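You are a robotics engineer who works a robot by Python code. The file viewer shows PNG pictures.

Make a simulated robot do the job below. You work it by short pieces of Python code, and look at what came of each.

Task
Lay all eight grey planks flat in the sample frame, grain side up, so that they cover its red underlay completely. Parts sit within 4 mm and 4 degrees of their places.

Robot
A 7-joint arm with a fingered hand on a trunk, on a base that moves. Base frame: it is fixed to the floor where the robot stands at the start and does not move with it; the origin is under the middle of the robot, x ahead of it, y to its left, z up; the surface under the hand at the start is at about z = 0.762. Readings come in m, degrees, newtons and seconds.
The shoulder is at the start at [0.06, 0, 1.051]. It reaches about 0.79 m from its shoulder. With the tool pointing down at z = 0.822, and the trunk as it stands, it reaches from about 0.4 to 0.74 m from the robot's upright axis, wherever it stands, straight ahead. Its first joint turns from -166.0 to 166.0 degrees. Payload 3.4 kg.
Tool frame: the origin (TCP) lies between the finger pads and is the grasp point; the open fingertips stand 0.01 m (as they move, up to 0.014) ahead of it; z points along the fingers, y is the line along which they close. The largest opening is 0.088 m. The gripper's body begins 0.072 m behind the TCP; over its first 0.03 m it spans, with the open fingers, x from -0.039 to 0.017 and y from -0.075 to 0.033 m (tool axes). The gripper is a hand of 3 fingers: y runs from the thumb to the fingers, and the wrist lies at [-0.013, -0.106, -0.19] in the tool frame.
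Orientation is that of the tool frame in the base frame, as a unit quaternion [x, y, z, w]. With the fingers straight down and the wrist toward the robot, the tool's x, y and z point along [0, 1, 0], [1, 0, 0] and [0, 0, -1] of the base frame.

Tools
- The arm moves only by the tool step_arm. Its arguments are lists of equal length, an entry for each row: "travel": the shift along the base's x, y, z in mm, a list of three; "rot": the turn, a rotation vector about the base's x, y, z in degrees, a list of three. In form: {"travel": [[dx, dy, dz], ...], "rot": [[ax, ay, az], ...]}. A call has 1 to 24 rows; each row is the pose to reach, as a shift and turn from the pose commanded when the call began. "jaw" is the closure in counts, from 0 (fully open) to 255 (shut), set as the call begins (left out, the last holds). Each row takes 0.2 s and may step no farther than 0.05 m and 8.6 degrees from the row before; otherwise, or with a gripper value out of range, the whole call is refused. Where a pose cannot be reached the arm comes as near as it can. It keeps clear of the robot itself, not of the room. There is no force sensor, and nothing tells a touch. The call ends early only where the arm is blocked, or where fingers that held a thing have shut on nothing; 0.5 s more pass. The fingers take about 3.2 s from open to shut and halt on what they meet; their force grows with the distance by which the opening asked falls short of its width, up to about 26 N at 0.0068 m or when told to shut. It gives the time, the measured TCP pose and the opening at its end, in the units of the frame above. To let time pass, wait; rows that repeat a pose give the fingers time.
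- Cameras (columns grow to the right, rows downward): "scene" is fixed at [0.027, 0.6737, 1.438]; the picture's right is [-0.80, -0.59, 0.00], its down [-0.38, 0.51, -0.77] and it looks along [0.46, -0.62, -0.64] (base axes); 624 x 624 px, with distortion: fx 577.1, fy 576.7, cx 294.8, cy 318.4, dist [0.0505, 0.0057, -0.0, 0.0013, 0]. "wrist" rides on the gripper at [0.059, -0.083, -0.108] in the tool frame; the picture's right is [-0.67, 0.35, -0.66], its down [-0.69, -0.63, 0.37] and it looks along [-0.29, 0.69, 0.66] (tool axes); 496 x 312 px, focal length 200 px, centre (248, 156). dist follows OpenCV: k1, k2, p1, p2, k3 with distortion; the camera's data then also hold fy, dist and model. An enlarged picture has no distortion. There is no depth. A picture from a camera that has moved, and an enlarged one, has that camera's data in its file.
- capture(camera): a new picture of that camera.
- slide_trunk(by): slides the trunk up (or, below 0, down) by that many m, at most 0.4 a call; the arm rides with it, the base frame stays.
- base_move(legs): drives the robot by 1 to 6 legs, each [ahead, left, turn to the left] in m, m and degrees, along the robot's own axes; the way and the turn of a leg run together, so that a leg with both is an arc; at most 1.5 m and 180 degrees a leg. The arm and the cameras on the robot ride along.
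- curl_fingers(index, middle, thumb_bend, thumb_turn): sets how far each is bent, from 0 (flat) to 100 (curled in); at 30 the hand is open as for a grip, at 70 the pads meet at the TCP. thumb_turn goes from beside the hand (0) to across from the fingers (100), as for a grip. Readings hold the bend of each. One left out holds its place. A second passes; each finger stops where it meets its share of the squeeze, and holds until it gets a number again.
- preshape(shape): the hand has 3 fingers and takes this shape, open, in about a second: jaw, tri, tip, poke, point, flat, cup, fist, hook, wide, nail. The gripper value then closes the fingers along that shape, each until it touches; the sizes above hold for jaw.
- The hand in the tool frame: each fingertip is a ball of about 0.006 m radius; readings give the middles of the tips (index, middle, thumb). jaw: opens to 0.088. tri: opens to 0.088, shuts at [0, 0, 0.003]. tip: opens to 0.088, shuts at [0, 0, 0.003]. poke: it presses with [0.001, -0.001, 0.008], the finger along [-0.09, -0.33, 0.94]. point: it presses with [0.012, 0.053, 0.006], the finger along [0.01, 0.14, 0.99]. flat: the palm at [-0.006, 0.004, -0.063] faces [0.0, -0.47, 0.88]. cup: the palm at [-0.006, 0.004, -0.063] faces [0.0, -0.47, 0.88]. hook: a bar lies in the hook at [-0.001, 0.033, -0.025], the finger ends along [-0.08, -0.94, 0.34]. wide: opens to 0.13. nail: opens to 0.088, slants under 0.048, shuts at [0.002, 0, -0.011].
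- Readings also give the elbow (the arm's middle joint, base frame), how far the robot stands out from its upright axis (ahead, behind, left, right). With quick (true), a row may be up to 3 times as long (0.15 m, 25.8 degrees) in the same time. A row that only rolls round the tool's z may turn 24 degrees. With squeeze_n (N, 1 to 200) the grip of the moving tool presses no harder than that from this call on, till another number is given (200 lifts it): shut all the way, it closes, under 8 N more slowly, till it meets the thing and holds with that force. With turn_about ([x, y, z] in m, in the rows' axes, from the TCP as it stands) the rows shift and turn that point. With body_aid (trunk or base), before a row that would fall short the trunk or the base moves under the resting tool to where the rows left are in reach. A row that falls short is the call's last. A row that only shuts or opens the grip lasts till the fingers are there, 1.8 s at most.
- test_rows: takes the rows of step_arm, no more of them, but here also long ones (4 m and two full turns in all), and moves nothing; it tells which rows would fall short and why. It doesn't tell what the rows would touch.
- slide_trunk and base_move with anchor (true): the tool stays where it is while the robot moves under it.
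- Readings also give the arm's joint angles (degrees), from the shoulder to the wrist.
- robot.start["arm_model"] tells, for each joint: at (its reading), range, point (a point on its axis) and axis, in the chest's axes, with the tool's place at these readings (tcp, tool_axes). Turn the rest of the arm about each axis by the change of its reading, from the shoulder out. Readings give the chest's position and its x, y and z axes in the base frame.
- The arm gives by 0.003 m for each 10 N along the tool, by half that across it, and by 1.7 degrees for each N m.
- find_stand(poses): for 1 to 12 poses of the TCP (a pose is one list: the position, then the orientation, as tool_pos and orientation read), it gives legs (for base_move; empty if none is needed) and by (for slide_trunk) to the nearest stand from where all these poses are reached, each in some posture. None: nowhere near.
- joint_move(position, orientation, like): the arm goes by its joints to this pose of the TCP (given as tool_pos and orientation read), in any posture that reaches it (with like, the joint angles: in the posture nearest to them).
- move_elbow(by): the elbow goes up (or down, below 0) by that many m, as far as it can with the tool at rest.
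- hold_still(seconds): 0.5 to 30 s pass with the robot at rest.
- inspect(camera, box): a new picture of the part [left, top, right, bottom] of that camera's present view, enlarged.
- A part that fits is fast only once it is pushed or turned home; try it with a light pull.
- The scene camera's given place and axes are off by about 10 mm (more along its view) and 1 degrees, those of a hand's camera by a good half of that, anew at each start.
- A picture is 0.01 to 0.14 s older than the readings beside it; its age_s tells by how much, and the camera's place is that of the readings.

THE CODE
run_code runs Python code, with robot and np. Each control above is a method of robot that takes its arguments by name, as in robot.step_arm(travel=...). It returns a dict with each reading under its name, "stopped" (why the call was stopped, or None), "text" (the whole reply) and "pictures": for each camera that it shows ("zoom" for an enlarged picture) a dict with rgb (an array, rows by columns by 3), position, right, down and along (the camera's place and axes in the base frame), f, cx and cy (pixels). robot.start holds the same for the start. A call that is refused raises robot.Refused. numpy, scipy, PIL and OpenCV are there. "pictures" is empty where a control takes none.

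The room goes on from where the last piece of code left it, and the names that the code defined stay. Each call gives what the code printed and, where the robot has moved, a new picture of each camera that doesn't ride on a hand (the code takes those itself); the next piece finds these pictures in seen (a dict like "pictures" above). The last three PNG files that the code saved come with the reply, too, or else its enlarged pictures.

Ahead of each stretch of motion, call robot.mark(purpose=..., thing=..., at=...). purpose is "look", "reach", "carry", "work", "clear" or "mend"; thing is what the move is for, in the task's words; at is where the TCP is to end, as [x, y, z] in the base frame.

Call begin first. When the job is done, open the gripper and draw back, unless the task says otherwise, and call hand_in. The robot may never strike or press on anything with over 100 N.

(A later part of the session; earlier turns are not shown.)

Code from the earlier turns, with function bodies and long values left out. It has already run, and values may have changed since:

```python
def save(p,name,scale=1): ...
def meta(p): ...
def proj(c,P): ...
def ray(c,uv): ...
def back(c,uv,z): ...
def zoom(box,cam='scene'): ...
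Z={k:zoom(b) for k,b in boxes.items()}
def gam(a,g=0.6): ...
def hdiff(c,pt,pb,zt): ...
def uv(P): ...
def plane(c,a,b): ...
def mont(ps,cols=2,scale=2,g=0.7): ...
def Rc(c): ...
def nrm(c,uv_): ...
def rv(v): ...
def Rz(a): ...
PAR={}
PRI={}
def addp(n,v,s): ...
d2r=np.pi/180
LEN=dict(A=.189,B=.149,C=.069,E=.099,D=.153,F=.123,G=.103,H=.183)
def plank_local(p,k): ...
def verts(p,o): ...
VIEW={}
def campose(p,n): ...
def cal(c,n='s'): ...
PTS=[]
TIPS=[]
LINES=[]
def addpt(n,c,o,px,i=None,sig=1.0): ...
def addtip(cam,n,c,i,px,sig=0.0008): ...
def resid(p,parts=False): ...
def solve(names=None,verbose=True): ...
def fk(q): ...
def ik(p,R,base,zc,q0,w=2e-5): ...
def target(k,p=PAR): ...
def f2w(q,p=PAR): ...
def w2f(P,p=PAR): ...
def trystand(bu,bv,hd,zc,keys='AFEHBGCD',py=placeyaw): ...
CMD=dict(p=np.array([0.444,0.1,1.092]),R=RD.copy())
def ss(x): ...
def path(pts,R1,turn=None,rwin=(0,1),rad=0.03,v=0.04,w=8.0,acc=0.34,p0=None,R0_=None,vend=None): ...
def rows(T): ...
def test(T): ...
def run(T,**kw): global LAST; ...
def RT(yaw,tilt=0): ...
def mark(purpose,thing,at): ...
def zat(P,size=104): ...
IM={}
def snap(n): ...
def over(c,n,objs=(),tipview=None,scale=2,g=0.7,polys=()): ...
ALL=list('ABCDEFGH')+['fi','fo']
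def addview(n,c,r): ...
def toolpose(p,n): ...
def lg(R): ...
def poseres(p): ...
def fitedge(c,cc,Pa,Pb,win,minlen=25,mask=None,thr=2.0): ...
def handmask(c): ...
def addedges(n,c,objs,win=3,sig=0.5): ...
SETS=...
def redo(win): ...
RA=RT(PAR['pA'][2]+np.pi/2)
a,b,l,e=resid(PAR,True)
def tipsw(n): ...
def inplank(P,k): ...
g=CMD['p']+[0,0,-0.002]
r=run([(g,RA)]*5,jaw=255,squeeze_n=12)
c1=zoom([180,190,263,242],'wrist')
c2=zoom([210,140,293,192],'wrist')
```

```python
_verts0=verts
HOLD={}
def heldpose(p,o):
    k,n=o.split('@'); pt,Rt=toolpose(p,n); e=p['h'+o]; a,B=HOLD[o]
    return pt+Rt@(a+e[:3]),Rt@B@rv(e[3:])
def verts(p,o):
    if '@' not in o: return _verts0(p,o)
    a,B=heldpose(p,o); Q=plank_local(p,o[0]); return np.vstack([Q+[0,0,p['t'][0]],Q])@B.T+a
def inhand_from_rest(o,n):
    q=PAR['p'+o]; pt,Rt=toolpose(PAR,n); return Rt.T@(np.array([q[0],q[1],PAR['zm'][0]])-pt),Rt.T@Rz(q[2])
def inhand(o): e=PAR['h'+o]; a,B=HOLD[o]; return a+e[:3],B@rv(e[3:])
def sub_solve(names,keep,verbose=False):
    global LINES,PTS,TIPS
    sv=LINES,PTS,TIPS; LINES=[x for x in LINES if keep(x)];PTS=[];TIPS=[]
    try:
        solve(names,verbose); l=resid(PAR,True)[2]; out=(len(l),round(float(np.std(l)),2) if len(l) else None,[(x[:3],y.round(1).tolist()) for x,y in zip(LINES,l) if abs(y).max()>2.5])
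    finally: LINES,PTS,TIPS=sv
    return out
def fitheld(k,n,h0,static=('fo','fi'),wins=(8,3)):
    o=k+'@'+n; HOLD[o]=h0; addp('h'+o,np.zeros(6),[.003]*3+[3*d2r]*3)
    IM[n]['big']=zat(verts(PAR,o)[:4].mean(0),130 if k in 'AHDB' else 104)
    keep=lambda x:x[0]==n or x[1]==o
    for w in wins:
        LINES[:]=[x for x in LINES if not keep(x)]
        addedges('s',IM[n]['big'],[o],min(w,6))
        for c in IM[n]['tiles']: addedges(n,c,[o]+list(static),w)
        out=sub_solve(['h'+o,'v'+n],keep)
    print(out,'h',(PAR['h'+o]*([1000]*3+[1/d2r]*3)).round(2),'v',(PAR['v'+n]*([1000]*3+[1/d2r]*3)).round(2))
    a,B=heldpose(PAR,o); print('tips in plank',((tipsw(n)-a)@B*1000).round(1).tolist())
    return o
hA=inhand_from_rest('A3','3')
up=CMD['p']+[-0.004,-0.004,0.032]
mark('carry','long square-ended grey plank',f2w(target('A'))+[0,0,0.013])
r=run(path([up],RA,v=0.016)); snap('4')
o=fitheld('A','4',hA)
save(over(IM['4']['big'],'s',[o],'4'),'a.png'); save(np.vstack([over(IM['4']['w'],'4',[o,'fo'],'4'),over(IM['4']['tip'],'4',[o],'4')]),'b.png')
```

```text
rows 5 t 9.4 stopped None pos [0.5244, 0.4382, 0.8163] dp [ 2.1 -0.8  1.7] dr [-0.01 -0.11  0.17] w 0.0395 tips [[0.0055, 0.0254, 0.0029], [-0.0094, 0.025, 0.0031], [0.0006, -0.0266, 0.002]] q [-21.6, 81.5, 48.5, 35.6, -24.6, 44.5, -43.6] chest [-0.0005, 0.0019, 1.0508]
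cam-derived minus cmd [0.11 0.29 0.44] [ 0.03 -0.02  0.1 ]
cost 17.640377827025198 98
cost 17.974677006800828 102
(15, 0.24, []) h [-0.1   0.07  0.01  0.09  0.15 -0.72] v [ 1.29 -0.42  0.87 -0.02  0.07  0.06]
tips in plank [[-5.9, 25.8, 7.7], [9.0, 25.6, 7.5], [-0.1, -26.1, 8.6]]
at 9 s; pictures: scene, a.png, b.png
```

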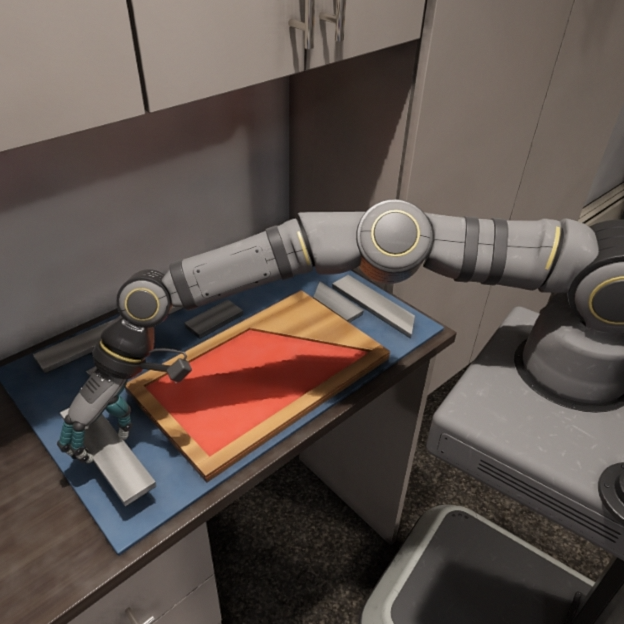

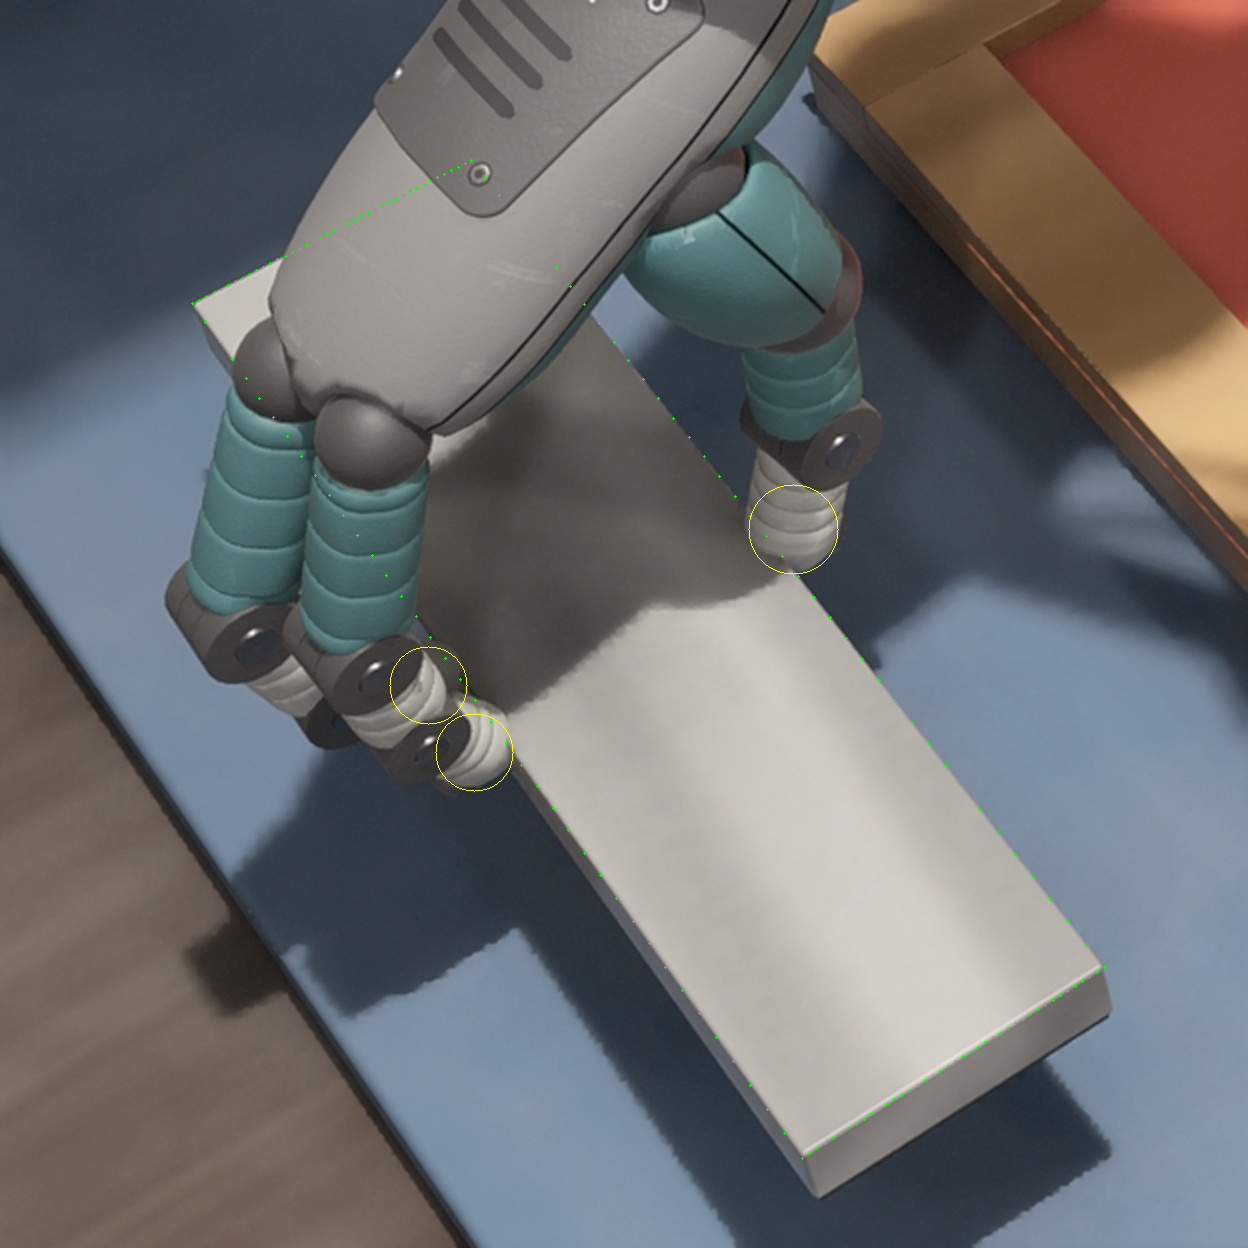

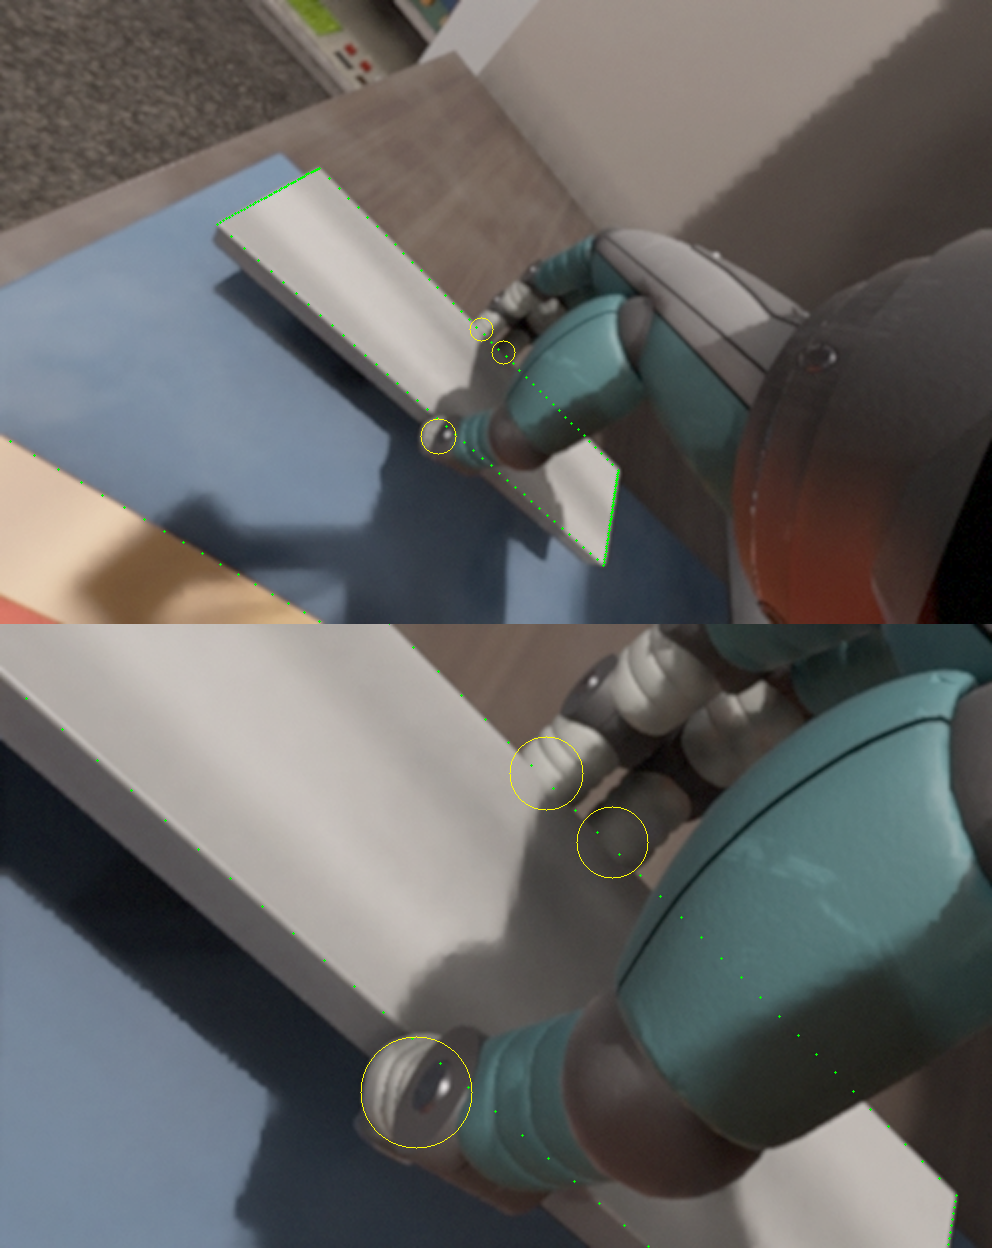

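```python
def addview(n,c,r):
    VIEW[n]=dict(p=np.array(c['position']),R=Rc(c),r={k:v for k,v in r.items() if k not in('pictures','text')}); addp('v'+n,np.zeros(6),[.0009]*3+[.2*d2r]*3)
for n in VIEW: PRI['v'+n]=(np.zeros(6),np.array([.0009]*3+[.2*d2r]*3))
def placepose(xy,zlow,tilt,h,dyaw=0):
    # plank would lie at xy (frame) when flat; tilted about its far bottom edge, which is zlow over the underlay
    W=PAR['W'][0]; Rf=Rz(PAR['fr'][2]); Ty=rv([0,tilt*d2r,0])
    c=np.array([xy[0]+W/2,xy[1],zlow])+Ty@[-W/2,0,0]; B=Rf@Ty@Rz(-np.pi/2+dyaw*d2r)
    Rt=B@h[1].T; return f2w(c)-Rt@h[0],Rt
def report(o,n):
    print('bottom corners in frame',(w2f(verts(PAR,o)[4:])*1000).round(2).tolist()); print('tips in frame',(w2f(tipsw(n))*1000).round(1).tolist())
hA=inhand(o); tA=target('A'); print(tA)
p,R=placepose(tA+[0.001,-0.001,0],0.011,4.7,hA); p=p-PAR['c0'][:3]
T=path([p+[0,0,0.018],p],R,rwin=(0,0.9),rad=0.012)
tr=test(T+[(p-[0,0,0.012],R)])
if 'every row' in tr['text']:
    mark('carry','long square-ended grey plank',p-[0,0,0.011])
    r=run(T); snap('5'); o=fitheld('A','5',hA,static=('fo','fi','C','E','B','D')); report(o,'5')
    save(over(IM['5']['big'],'s',[o,'fi'],'5'),'a.png'); save(np.vstack([over(IM['5']['w'],'5',[o]+ALL,'5'),over(IM['5']['tiles'][2],'5',[o,'fi','fo'],'5')]),'b.png')
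```

```text
[ 0.0228 -0.0954  0.    ]
16 every row is in reach
fingertips at the last pose, as now bent (base frame): [[0.444, 0.255, 0.79], [0.441, 0.241, 0.79], [0.392, 0.26, 0.796]]
rows 15 t 12.8 stopped None pos [0.4183, 0.2549, 0.81] dp [ 0.4 -0.3  3. ] dr [-0.12 -0.15 -0.15] w 0.0395 tips [[0.0055, 0.0254, 0.0029], [-0.0094, 0.025, 0.0031], [0.0006, -0.0266, 0.002]] q [-78.1, 41.3, -38.7, 113.1, -12.9, 16.4, 73.3] chest [-0.001, 0.0019, 1.0508]
cam-derived minus cmd [0.11 0.29 0.44] [ 0.03 -0.02  0.1 ]
cost 26.252950419496223 150
cost 27.350006329917175 160
(38, 0.47, []) h [-0.46  0.04  0.11 -0.31  0.09  0.88] v [-1.09 -0.31  1.01 -0.06  0.02 -0.16]
tips in plank [[-5.9, 25.8, 7.9], [9.0, 25.4, 7.8], [-1.0, -26.2, 8.6]]
bottom corners in frame [[43.72, -2.32, 12.0], [46.41, -191.88, 11.55], [2.17, -192.52, 15.42], [-0.51, -2.96, 15.87]]
tips in frame [[49.2, -91.1, 19.4], [49.0, -106.0, 19.2], [-2.5, -96.8, 24.6]]
at 13 s; pictures: scene, a.png, b.png
```

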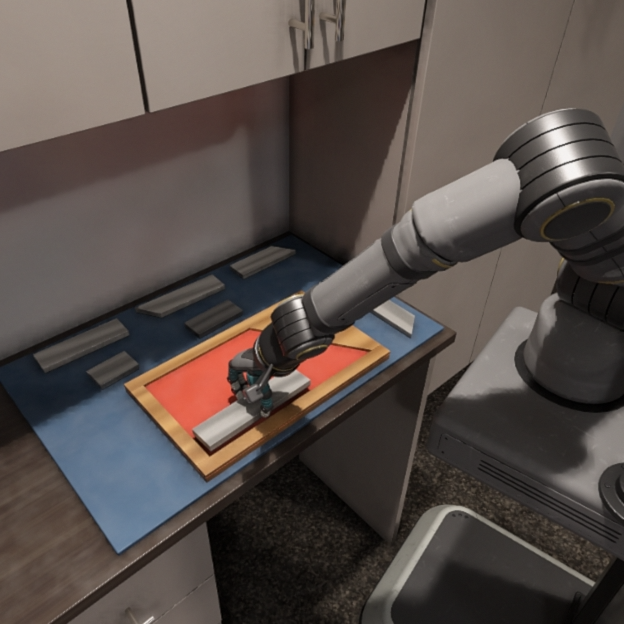

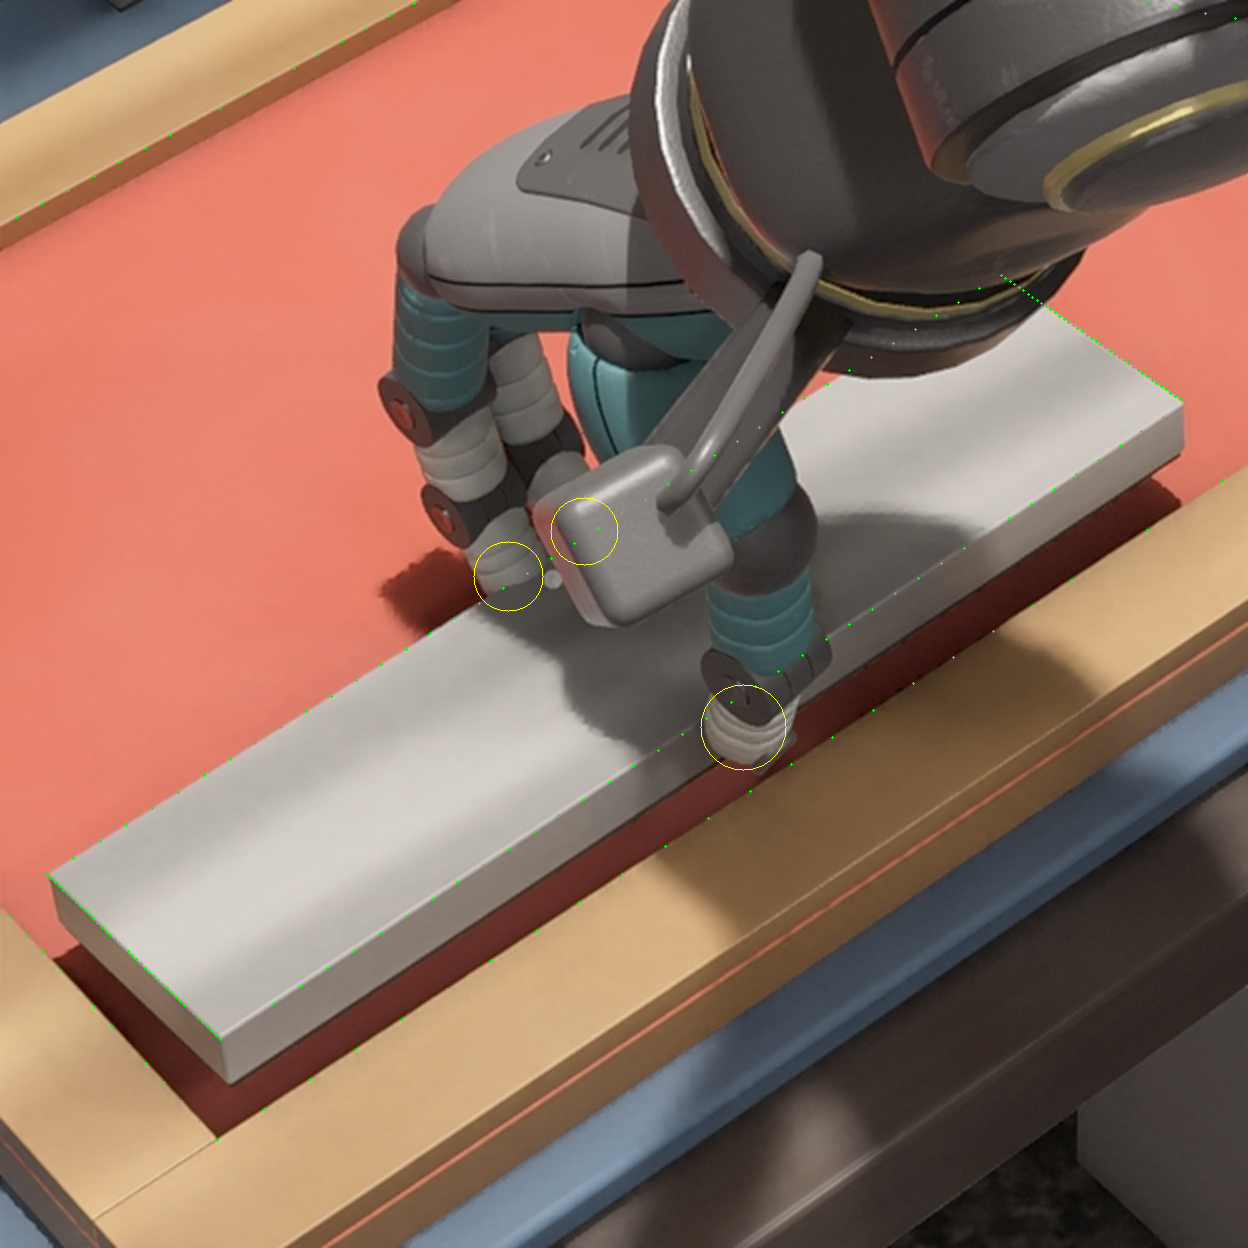

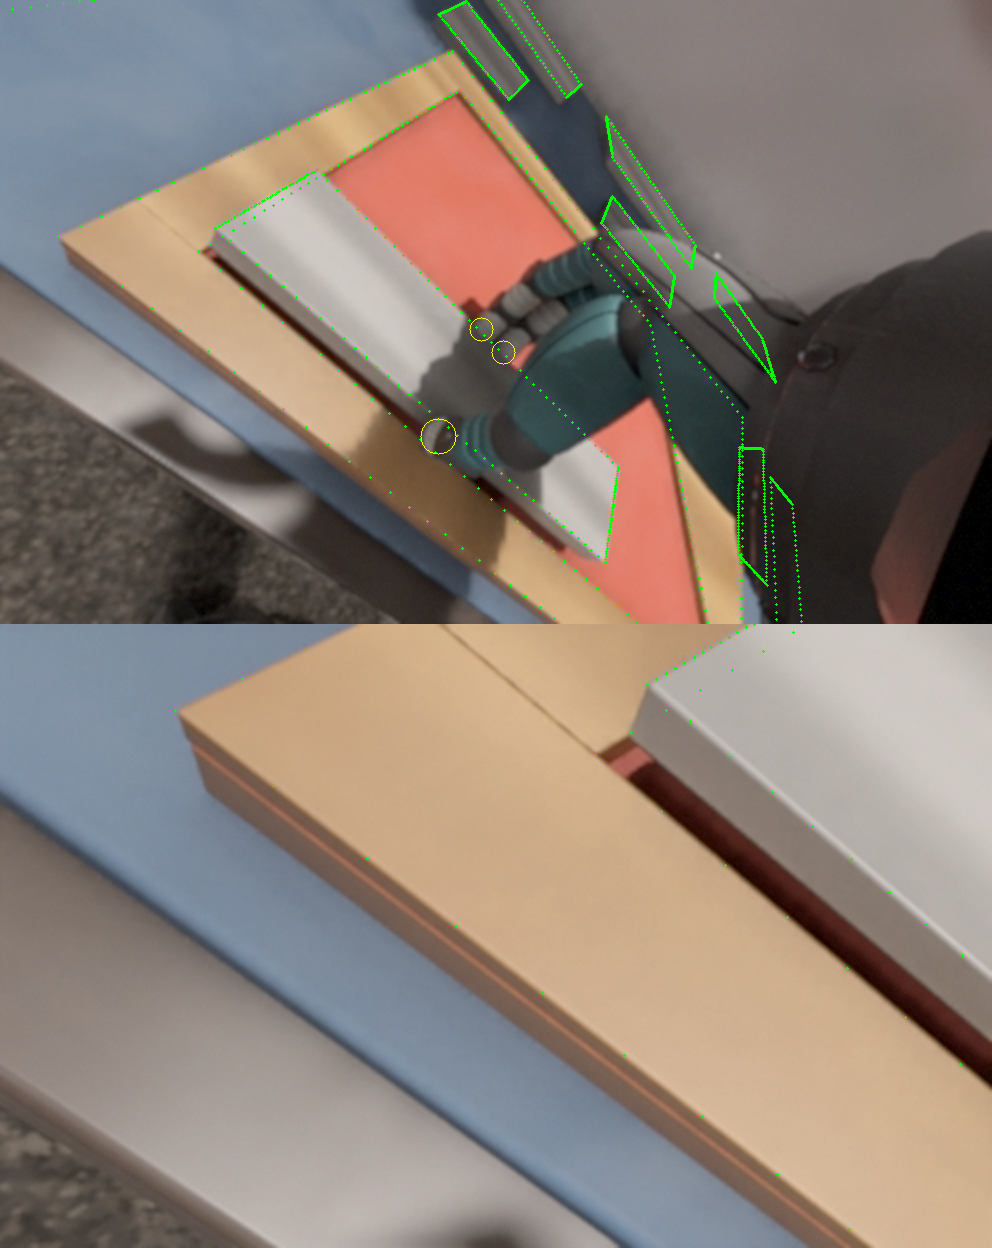

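```python
import time
t0=time.time()
addpt('5',IM['5']['tiles'][2],'fo',(206,793-624),4,1); addpt('5',IM['5']['tiles'][2],o,(631,735-624),7,1.5); addpt('s',IM['5']['big'],o,(230,1086),7,1)
solve(verbose=['sc','wc','zm','t','hf','hu','W','sl','fd','fr','c0','ct']+['L'+k for k in LEN]); print(time.time()-t0); report(o,'5')
snap('5b'); o2=fitheld('A','5b',inhand(o),static=('fo','fi','C','B')); report(o2,'5b')
```

```text
sc [-0.0025 -0.0086 -0.0147 -0.0032 -0.0023 -0.0113] [0.0014 0.0008 0.0012 0.0007 0.0018 0.0012]
wc [ 0.0062  0.0019 -0.0115  0.0043  0.0039  0.006 ] [0.0004 0.0004 0.0004 0.0018 0.0015 0.0017]
zm [0.7731] [0.0006]
t [0.0103] [0.0003]
hf [0.0166] [0.0003]
hu [0.0111] [0.0005]
W [0.0444] [0.0001]
sl [0.6665] [0.0026]
LA [0.1895] [0.0004]
LB [0.1494] [0.0003]
LC [0.0694] [0.0002]
LE [0.0994] [0.0003]
LD [0.1546] [0.0004]
LF [0.1244] [0.0005]
LG [0.1041] [0.0004]
LH [0.1842] [0.0004]
fr [ 0.4132  0.3546 -0.2035] [0.0004 0.0003 0.002 ]
fd [0.1806 0.3312 0.0215 0.0219 0.0215 0.0214] [0.0003 0.0006 0.0001 0.0001 0.0001 0.0003]
c0 [ 0.0005 -0.0003  0.001  -0.0001 -0.0003  0.0017] [0.0004 0.0004 0.0005 0.0015 0.0015 0.0016]
ct [ 0.      0.0001  0.0001  0.0001  0.002  -0.0002] [0.0003 0.0003 0.0003 0.001  0.0011 0.0011]
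cost 79.25781362572572 798
0.5798227787017822
bottom corners in frame [[43.73, -2.34, 11.92], [46.31, -191.86, 11.47], [2.13, -192.47, 15.38], [-0.45, -2.96, 15.83]]
tips in frame [[49.2, -91.0, 19.6], [49.0, -105.9, 19.4], [-2.5, -96.7, 24.7]]
cam-derived minus cmd [ 0.48 -0.25  0.99] [-0.   -0.02  0.1 ]
cost 24.174314428485243 158
cost 24.744353956153642 164
(34, 0.45, []) h [ 0.01 -0.04 -0.03  0.06  0.01  0.03] v [-1.   -0.13  0.74 -0.08  0.01 -0.15]
tips in plank [[-6.0, 25.8, 8.1], [8.9, 25.4, 8.0], [-1.1, -26.2, 8.8]]
bottom corners in frame [[43.67, -2.34, 11.93], [46.38, -191.85, 11.46], [2.19, -192.49, 15.32], [-0.52, -2.98, 15.79]]
tips in frame [[49.3, -91.0, 19.5], [49.1, -105.9, 19.4], [-2.4, -96.7, 24.7]]
at 13 s; pictures: 107_zoom.png, 108_zoom.png, 109_zoom.png
```

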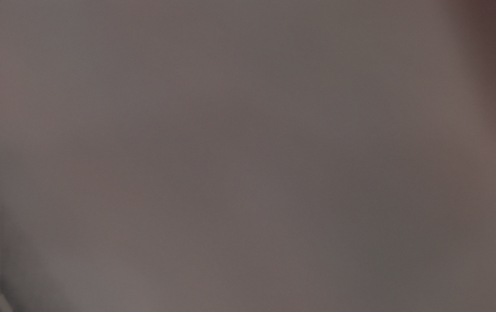

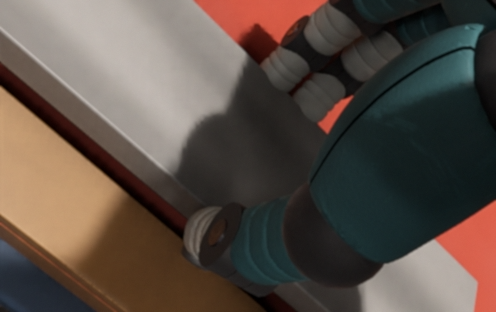

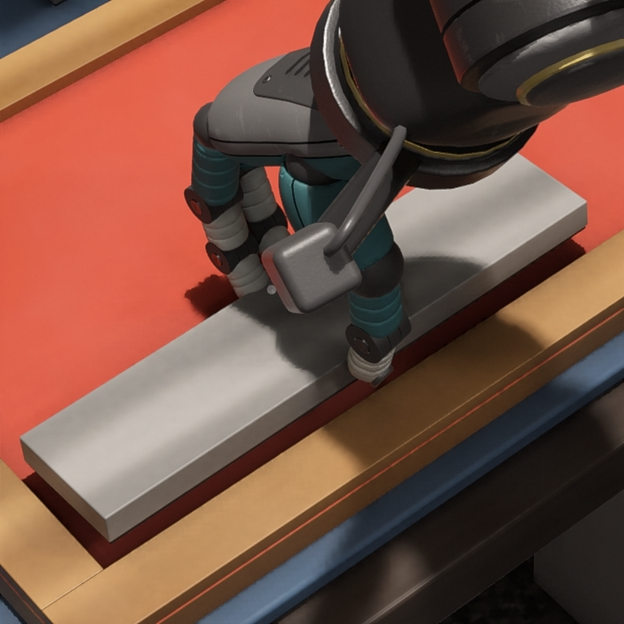

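```python
def dropview(n):
    LINES[:]=[x for x in LINES if x[0]!=n and not x[1].endswith('@'+n)]; VIEW.pop(n)
    for k in list(PAR):
        if k=='v'+n or k.endswith('@'+n): PAR.pop(k)
dropview('5b')
def corr(p,R,n):
    pt,Rt=toolpose(PAR,n); c=VIEW[n]['cmd']; return p-(pt-c['p']),c['R']@Rt.T@R
def show(n,o,st=('fi',)):
    a=over(IM[n]['big'],'s',[o]+list(st),None,scale=1.59); b=over(IM[n]['w'],n,[o]+list(st),None)
    save(np.vstack([a[:,:992],b]),'a.png')
W=PAR['W'][0]
xyA=[W/2+0.0012,-PAR['LA'][0]/2-0.001]
p,R=corr(*placepose(xyA,0.0005,4.7,inhand(o)),'5')
mark('carry','long square-ended grey plank',p)
r=run([(p+[0,0,0.007],R),(p+[0,0,0.003],R),(p,R)]); snap('6'); o=fitheld('A','6',inhand(o),static=('fo','fi','C','B'),wins=(5,3)); report(o,'6'); show('6',o)
```

```text
rows 3 t 13.9 stopped None pos [0.4191, 0.257, 0.798] dp [0.4 0.3 2.4] dr [-0.36 -0.03  0.25] w 0.0393 tips [[0.0055, 0.0254, 0.0029], [-0.0094, 0.025, 0.0031], [0.0006, -0.0266, 0.002]] q [-78.2, 44.0, -38.5, 111.9, -12.3, 15.8, 74.6] chest [-0.001, 0.0019, 1.0508]
cam-derived minus cmd [ 0.48 -0.25  0.99] [-0.   -0.02  0.1 ]
cost 29.186041678523026 158
cost 29.134710266035025 160
(32, 0.63, [(('6', 'fi', 0), [-2.8, -2.3])]) h [ 0.07 -0.08 -0.05  0.21  0.29 -0.01] v [-0.47 -0.22  0.82 -0.3  -0.01  0.16]
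tips in plank [[-6.0, 25.8, 8.0], [8.9, 25.5, 8.0], [-1.1, -26.1, 8.8]]
bottom corners in frame [[45.62, -0.87, 0.79], [46.55, -190.4, 0.58], [2.32, -190.62, 4.0], [1.39, -1.09, 4.21]]
tips in frame [[50.3, -89.6, 8.4], [50.0, -104.5, 8.4], [-1.4, -94.8, 13.2]]
at 14 s; pictures: scene, a.png
```

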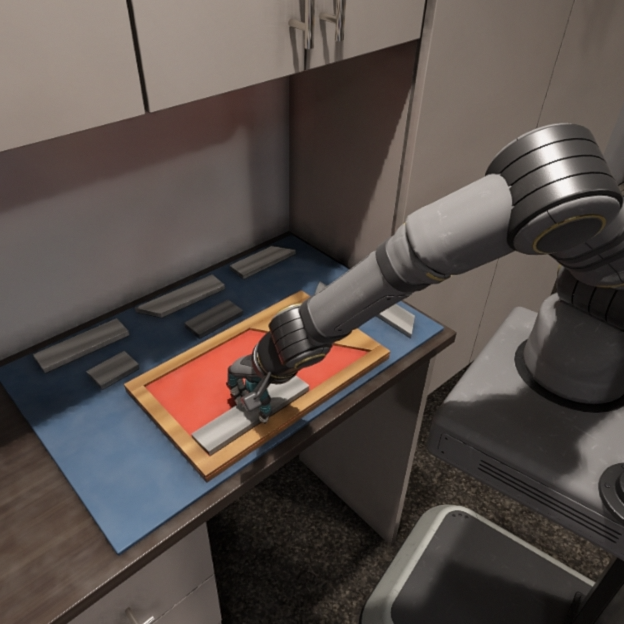

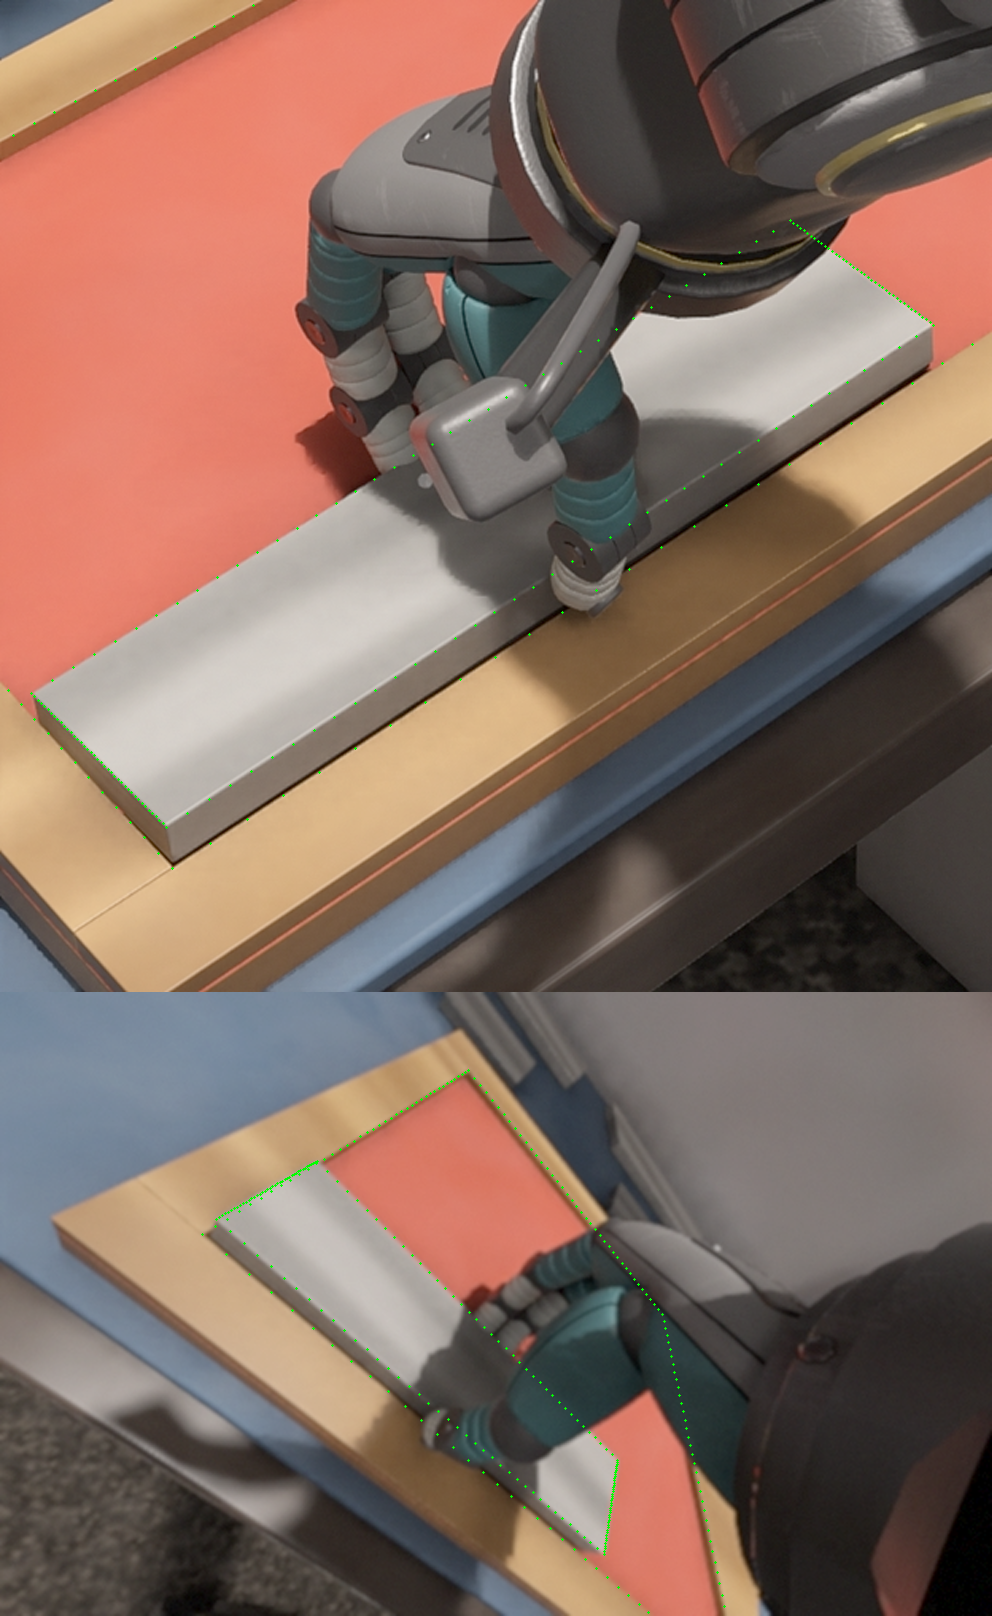

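```python
xyA=[W/2+0.0002,-PAR['LA'][0]/2-0.0002]
p,R=corr(*placepose(xyA,0.0001,4.4,inhand(o)),'6')
mark('carry','long square-ended grey plank',p)
r=run([(p,R)]); snap('7'); o=fitheld('A','7',inhand(o),static=('fo','fi','C','B'),wins=(4,2.5)); report(o,'7')
Q=w2f(verts(PAR,o)[4:])
if Q[:,0].min()>-0.0003 and Q[:,1].max()<0.0003 and Q[:,2].max()<0.005:
    mark('clear','long square-ended grey plank',p)
    r=run([(p,R)],jaw=95)
    c=zat(f2w([*xyA,0.01]),130); save(gam(c['rgb'],0.7),'a.png',2)
```

```text
rows 1 t 15.2 stopped None pos [0.4174, 0.2566, 0.7962] dp [ 0.  -1.2  1.1] dr [-0.4  -0.09 -0.04] w 0.0394 tips [[0.0055, 0.0254, 0.0029], [-0.0094, 0.025, 0.0031], [0.0006, -0.0266, 0.002]] q [-78.9, 44.4, -38.9, 111.8, -12.0, 16.2, 75.3] chest [-0.0006, 0.0017, 1.0492]
cam-derived minus cmd [ 0.48 -0.25  0.99] [-0.   -0.02  0.1 ]
cost 23.298225306926305 166
cost 27.808757326574856 170
(31, 0.56, []) h [-0.17  0.15 -0.32  0.79  0.02  0.15] v [-0.29 -0.87  0.74 -0.31 -0.1  -0.08]
tips in plank [[-6.1, 25.8, 7.3], [8.8, 25.4, 7.3], [-1.3, -26.2, 8.9]]
bottom corners in frame [[45.24, -0.99, 0.74], [44.93, -190.52, 0.6], [0.65, -190.45, 3.32], [0.96, -0.92, 3.46]]
tips in frame [[49.2, -89.6, 7.8], [48.7, -104.5, 7.7], [-2.6, -94.4, 12.5]]
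rows 1 t 16.5 stopped None pos [0.4169, 0.2578, 0.7955] dp [-0.5 -0.   0.4] dr [-0.3  -0.01  0.12] w 0.0545 tips [[0.0049, 0.0333, 0.0031], [-0.0106, 0.0333, 0.003], [-0.0007, -0.0357, 0.0016]] q [-78.7, 44.5, -38.6, 111.7, -11.9, 16.2, 75.2] chest [-0.0005, 0.0019, 1.0491]
at 17 s; pictures: scene, a.png
```

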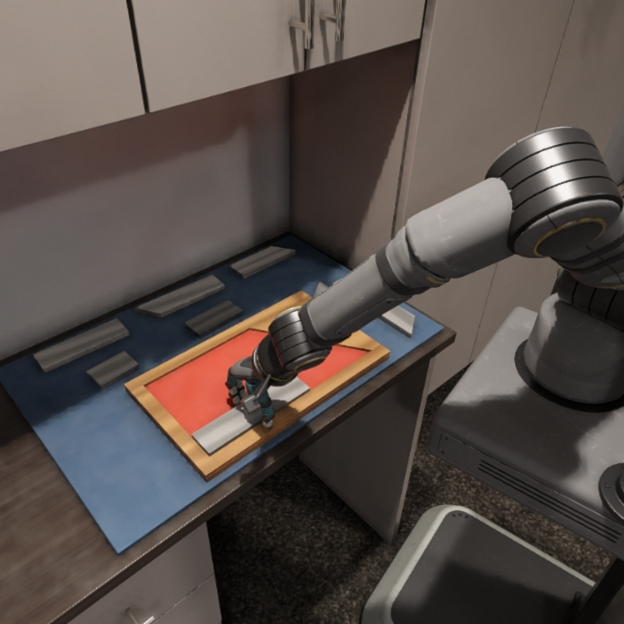

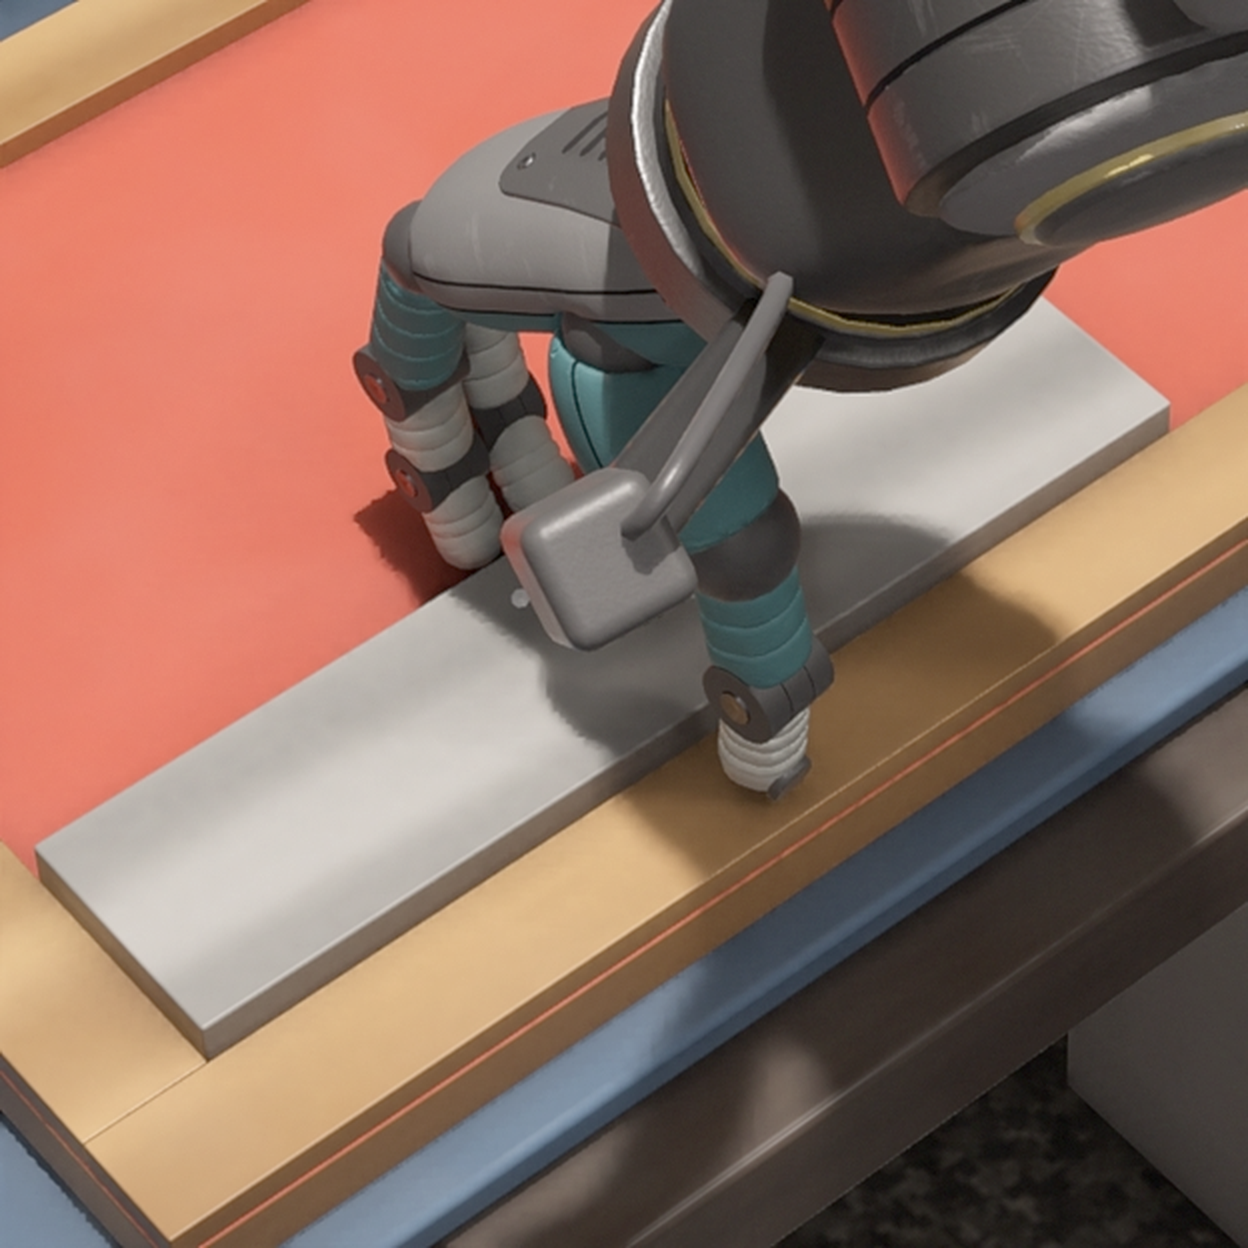

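```python
PLACED=[]
def fitplaced(k,n=None,xy=None,wins=(6,3),static=('fo',),extra=()):
    o=k+'_in'
    if xy is not None: addp('p'+o,[*f2w([*xy,0])[:2],PAR['fr'][2]-np.pi/2],[.01,.01,.1])
    c=zat(verts(PAR,o)[:4].mean(0),130 if k in 'AHDB' else 104)
    keep=lambda x:x[0]==n or x[1]==o
    for w in wins:
        LINES[:]=[x for x in LINES if not keep(x)]
        addedges('s',c,[o],w)
        if n:
            for t_ in IM[n]['tiles']: addedges(n,t_,[o]+list(static),w)
        out=sub_solve(['p'+o]+(['v'+n] if n else [])+list(extra),keep,verbose=list(extra))
    print(out,o,(w2f(verts(PAR,o)[:4])*1000).round(2).tolist())
    if o not in PLACED: PLACED.append(o)
    if n: IM[n]['big']=c
    return c
snap('8'); c=fitplaced('A','8',xyA,extra=['hu'])
solve(verbose=['zm','t','hf','hu','W','fd']); print((w2f(verts(PAR,'A_in')[:4])*1000).round(2).tolist())
def pickpose(k,dx=0,z=0.009,flip=False,dy=0):
    q=PAR['p'+k]; R=RT(q[2]+(-np.pi/2 if flip else np.pi/2))
    return np.array([q[0],q[1],PAR['zm'][0]+z+0.001])+Rz(q[2])@[dx,dy,0]+R@[0.001,0.0005,0]-PAR[CC][:3],R
CC='c0'
g,R=pickpose('F'); print(g,uv(g))
T=path([CMD['p']+[0,0,0.04],g+[0,0,0.05],g+[0,0,0.016]],R,rwin=(0.1,0.8),rad=0.03)
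test(T+[(g,R)])
hF=(np.array([0,0,0.010]),R.T@Rz(PAR['pF'][2]))
p2,R2=placepose(target('F'),0,4.7,hF)
test([(g+[0,0,0.05],R),(g,R),(g+[0,0,0.05],R),(p2+[0,0,0.03],R2),(p2,R2)])
save(over(c,'s',['A_in','fi'],scale=1),'a.png')
```

```text
cam-derived minus cmd [ 0.48 -0.25  0.99] [-0.   -0.02  0.1 ]
hu [0.012] [0.0002]
cost 74.54283552853195 152
hu [0.0118] [0.0002]
cost 21.217394894304487 154
(18, 0.24, []) A_in [[45.9, -0.86, 10.33], [45.18, -190.39, 10.33], [0.82, -190.22, 10.33], [1.54, -0.69, 10.33]]
zm [0.7728] [0.0006]
t [0.0105] [0.0002]
hf [0.0168] [0.0003]
hu [0.0117] [0.0002]
W [0.0444] [0.0001]
fd [0.1804 0.3313 0.0216 0.022  0.0215 0.0214] [0.0003 0.0006 0.0001 0.0001 0.0001 0.0003]
cost 109.61858584115542 1029
[[45.93, -0.9, 10.47], [45.19, -190.44, 10.47], [0.81, -190.27, 10.47], [1.54, -0.73, 10.47]]
[ 0.6763 -0.0716  0.7818] [0.6767 0.0669 0.7818]
16 every row is in reach
fingertips at the last pose, as now bent (base frame): [[0.71, -0.074, 0.779], [0.707, -0.089, 0.779], [0.642, -0.065, 0.78]]
5 every row is in reach
fingertips at the last pose, as now bent (base frame): [[0.419, 0.1, 0.791], [0.416, 0.085, 0.791], [0.351, 0.109, 0.798]]
at 17 s; pictures: scene, a.png
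```

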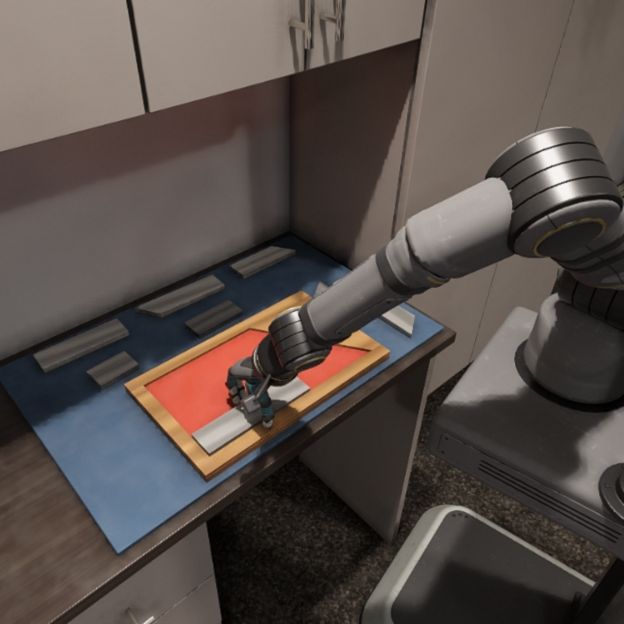

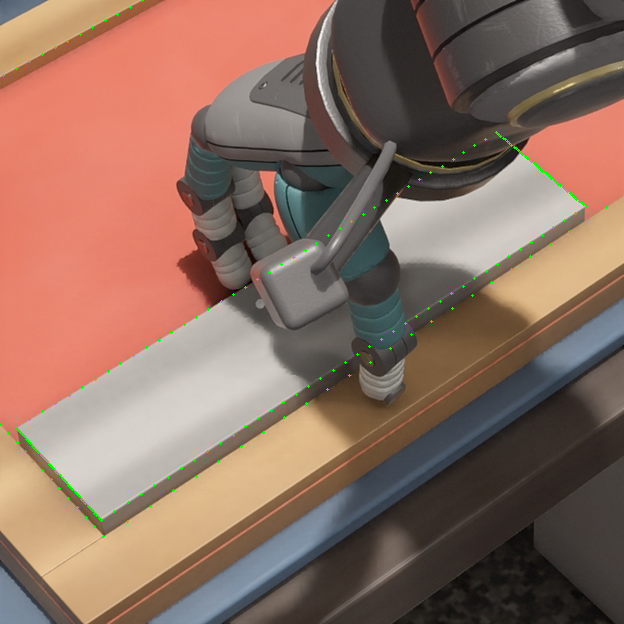

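```python
th=PAR['fr'][2]; U=np.array([np.cos(th),np.sin(th),0]); V=np.array([-np.sin(th),np.cos(th),0])
zd=PAR['zm'][0]-0.004
print('wall',uv(back(cal(Z['F']),np.array([[945,190],[0,614]])/2,zd)), uv(back(cal(Z['B']),np.array([0,577])/2,zd)), uv(back(cal(Z['G']),np.array([[1248,668],[860,432]])/2,zd)))
def ontool(n,c,px,x):
    pt,Rt=toolpose(PAR,n); cc=cal(c); o_=Rt.T@(cc['position']-pt); d=Rt.T@ray(cc,np.array(px)/2); return o_+d*(x-o_[0])/d[0]
for x in (0.012,0.016,0.02): print(ontool('2',IM['2']['s'],(293,665),x),ontool('0',Z['hand'],(243,633),x))
for k in 'BDFGH': print(k,uv(verts(PAR,k)[:4])[:,:2].round(4).tolist())
print(uv(verts(PAR,'fo')[:4]))
```

```text
wall [[ 0.7396 -0.0663  0.7688]
 [ 0.7405  0.1484  0.7688]] [0.7395 0.5277 0.7688] [[ 0.3591 -0.0685  0.7688]
 [ 0.448  -0.0685  0.7688]]
[ 0.012   0.0377 -0.03  ] [ 0.012   0.0389 -0.03  ]
[ 0.016   0.0385 -0.0348] [ 0.016   0.0356 -0.0323]
[ 0.02    0.0392 -0.0397] [ 0.02    0.0324 -0.0347]
B [[0.701, 0.5296], [0.6961, 0.3802], [0.6517, 0.3817], [0.6566, 0.5311]]
D [[0.6517, 0.1741], [0.6563, 0.3138], [0.7016, 0.342], [0.6961, 0.1727]]
F [[0.6988, 0.1278], [0.6989, 0.0181], [0.6546, -0.0116], [0.6544, 0.1277]]
G [[0.4213, 0.0709], [0.5106, 0.0704], [0.54, 0.0259], [0.4211, 0.0265]]
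H [[0.5188, -0.0318], [0.3494, -0.0321], [0.3197, 0.0122], [0.5187, 0.0126]]
[[0.3115 0.4525 0.7896]
 [0.5355 0.4525 0.7896]
 [0.5355 0.0783 0.7896]
 [0.3115 0.0783 0.7896]]
at 17 s; pictures: none, as the robot has not moved
```

```python
def locate(n,objs,wins=(10,3)):
    keep=lambda x:x[0]==n
    for w in wins:
        LINES[:]=[x for x in LINES if not keep(x)]
        for c in IM[n]['tiles']: addedges(n,c,objs,w)
        out=sub_solve(['v'+n],keep)
    print(out,'v',(PAR['v'+n]*([1000]*3+[1/d2r]*3)).round(2))
def showg(n,objs):
    a=over(IM[n]['s'],'s',objs,n,scale=1.59); b=over(IM[n]['w'],n,objs,n); save(np.vstack([a[:,:992],b]),'a.png')
g,R=pickpose('F')
T=path([CMD['p']+[0,0,0.045],g+[0,0,0.055],g+[0,0,0.0015]],R,rwin=(0.1,0.8),rad=0.03,vend=0.25)
mark('reach','slanted grey plank for the near row',g)
r=run(T,jaw=88); snap('9'); locate('9',['F','D']); print(inplank(tipsw('9'),'F')); showg('9',['F'])
```

```text
rows 16 t 20.2 stopped None pos [0.6763, -0.0717, 0.7827] dp [ 0.  -0.1 -0.6] dr [ 0.16 -0.02 -0.  ] w 0.056 tips [[0.0049, 0.0351, 0.0033], [-0.0101, 0.0348, 0.0032], [-0.0007, -0.0357, 0.0016]] q [8.2, 63.2, 2.0, 64.8, -14.7, 15.5, 16.6] chest [0.0003, 0.0011, 1.0515]
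cam-derived minus cmd [ 0.36 -0.35  1.06] [-0.09 -0.02  0.1 ]
cost 22.665943501421452 142
cost 22.675287628297138 144
(9, 0.16, []) v [ 0.45  0.88 -0.85  0.17 -0.02 -0.06]
[[ -6.9  35.9   7.4]
 [  8.1  35.6   7.4]
 [ -1.2 -34.9   9. ]]
at 20 s; pictures: scene, a.png
```

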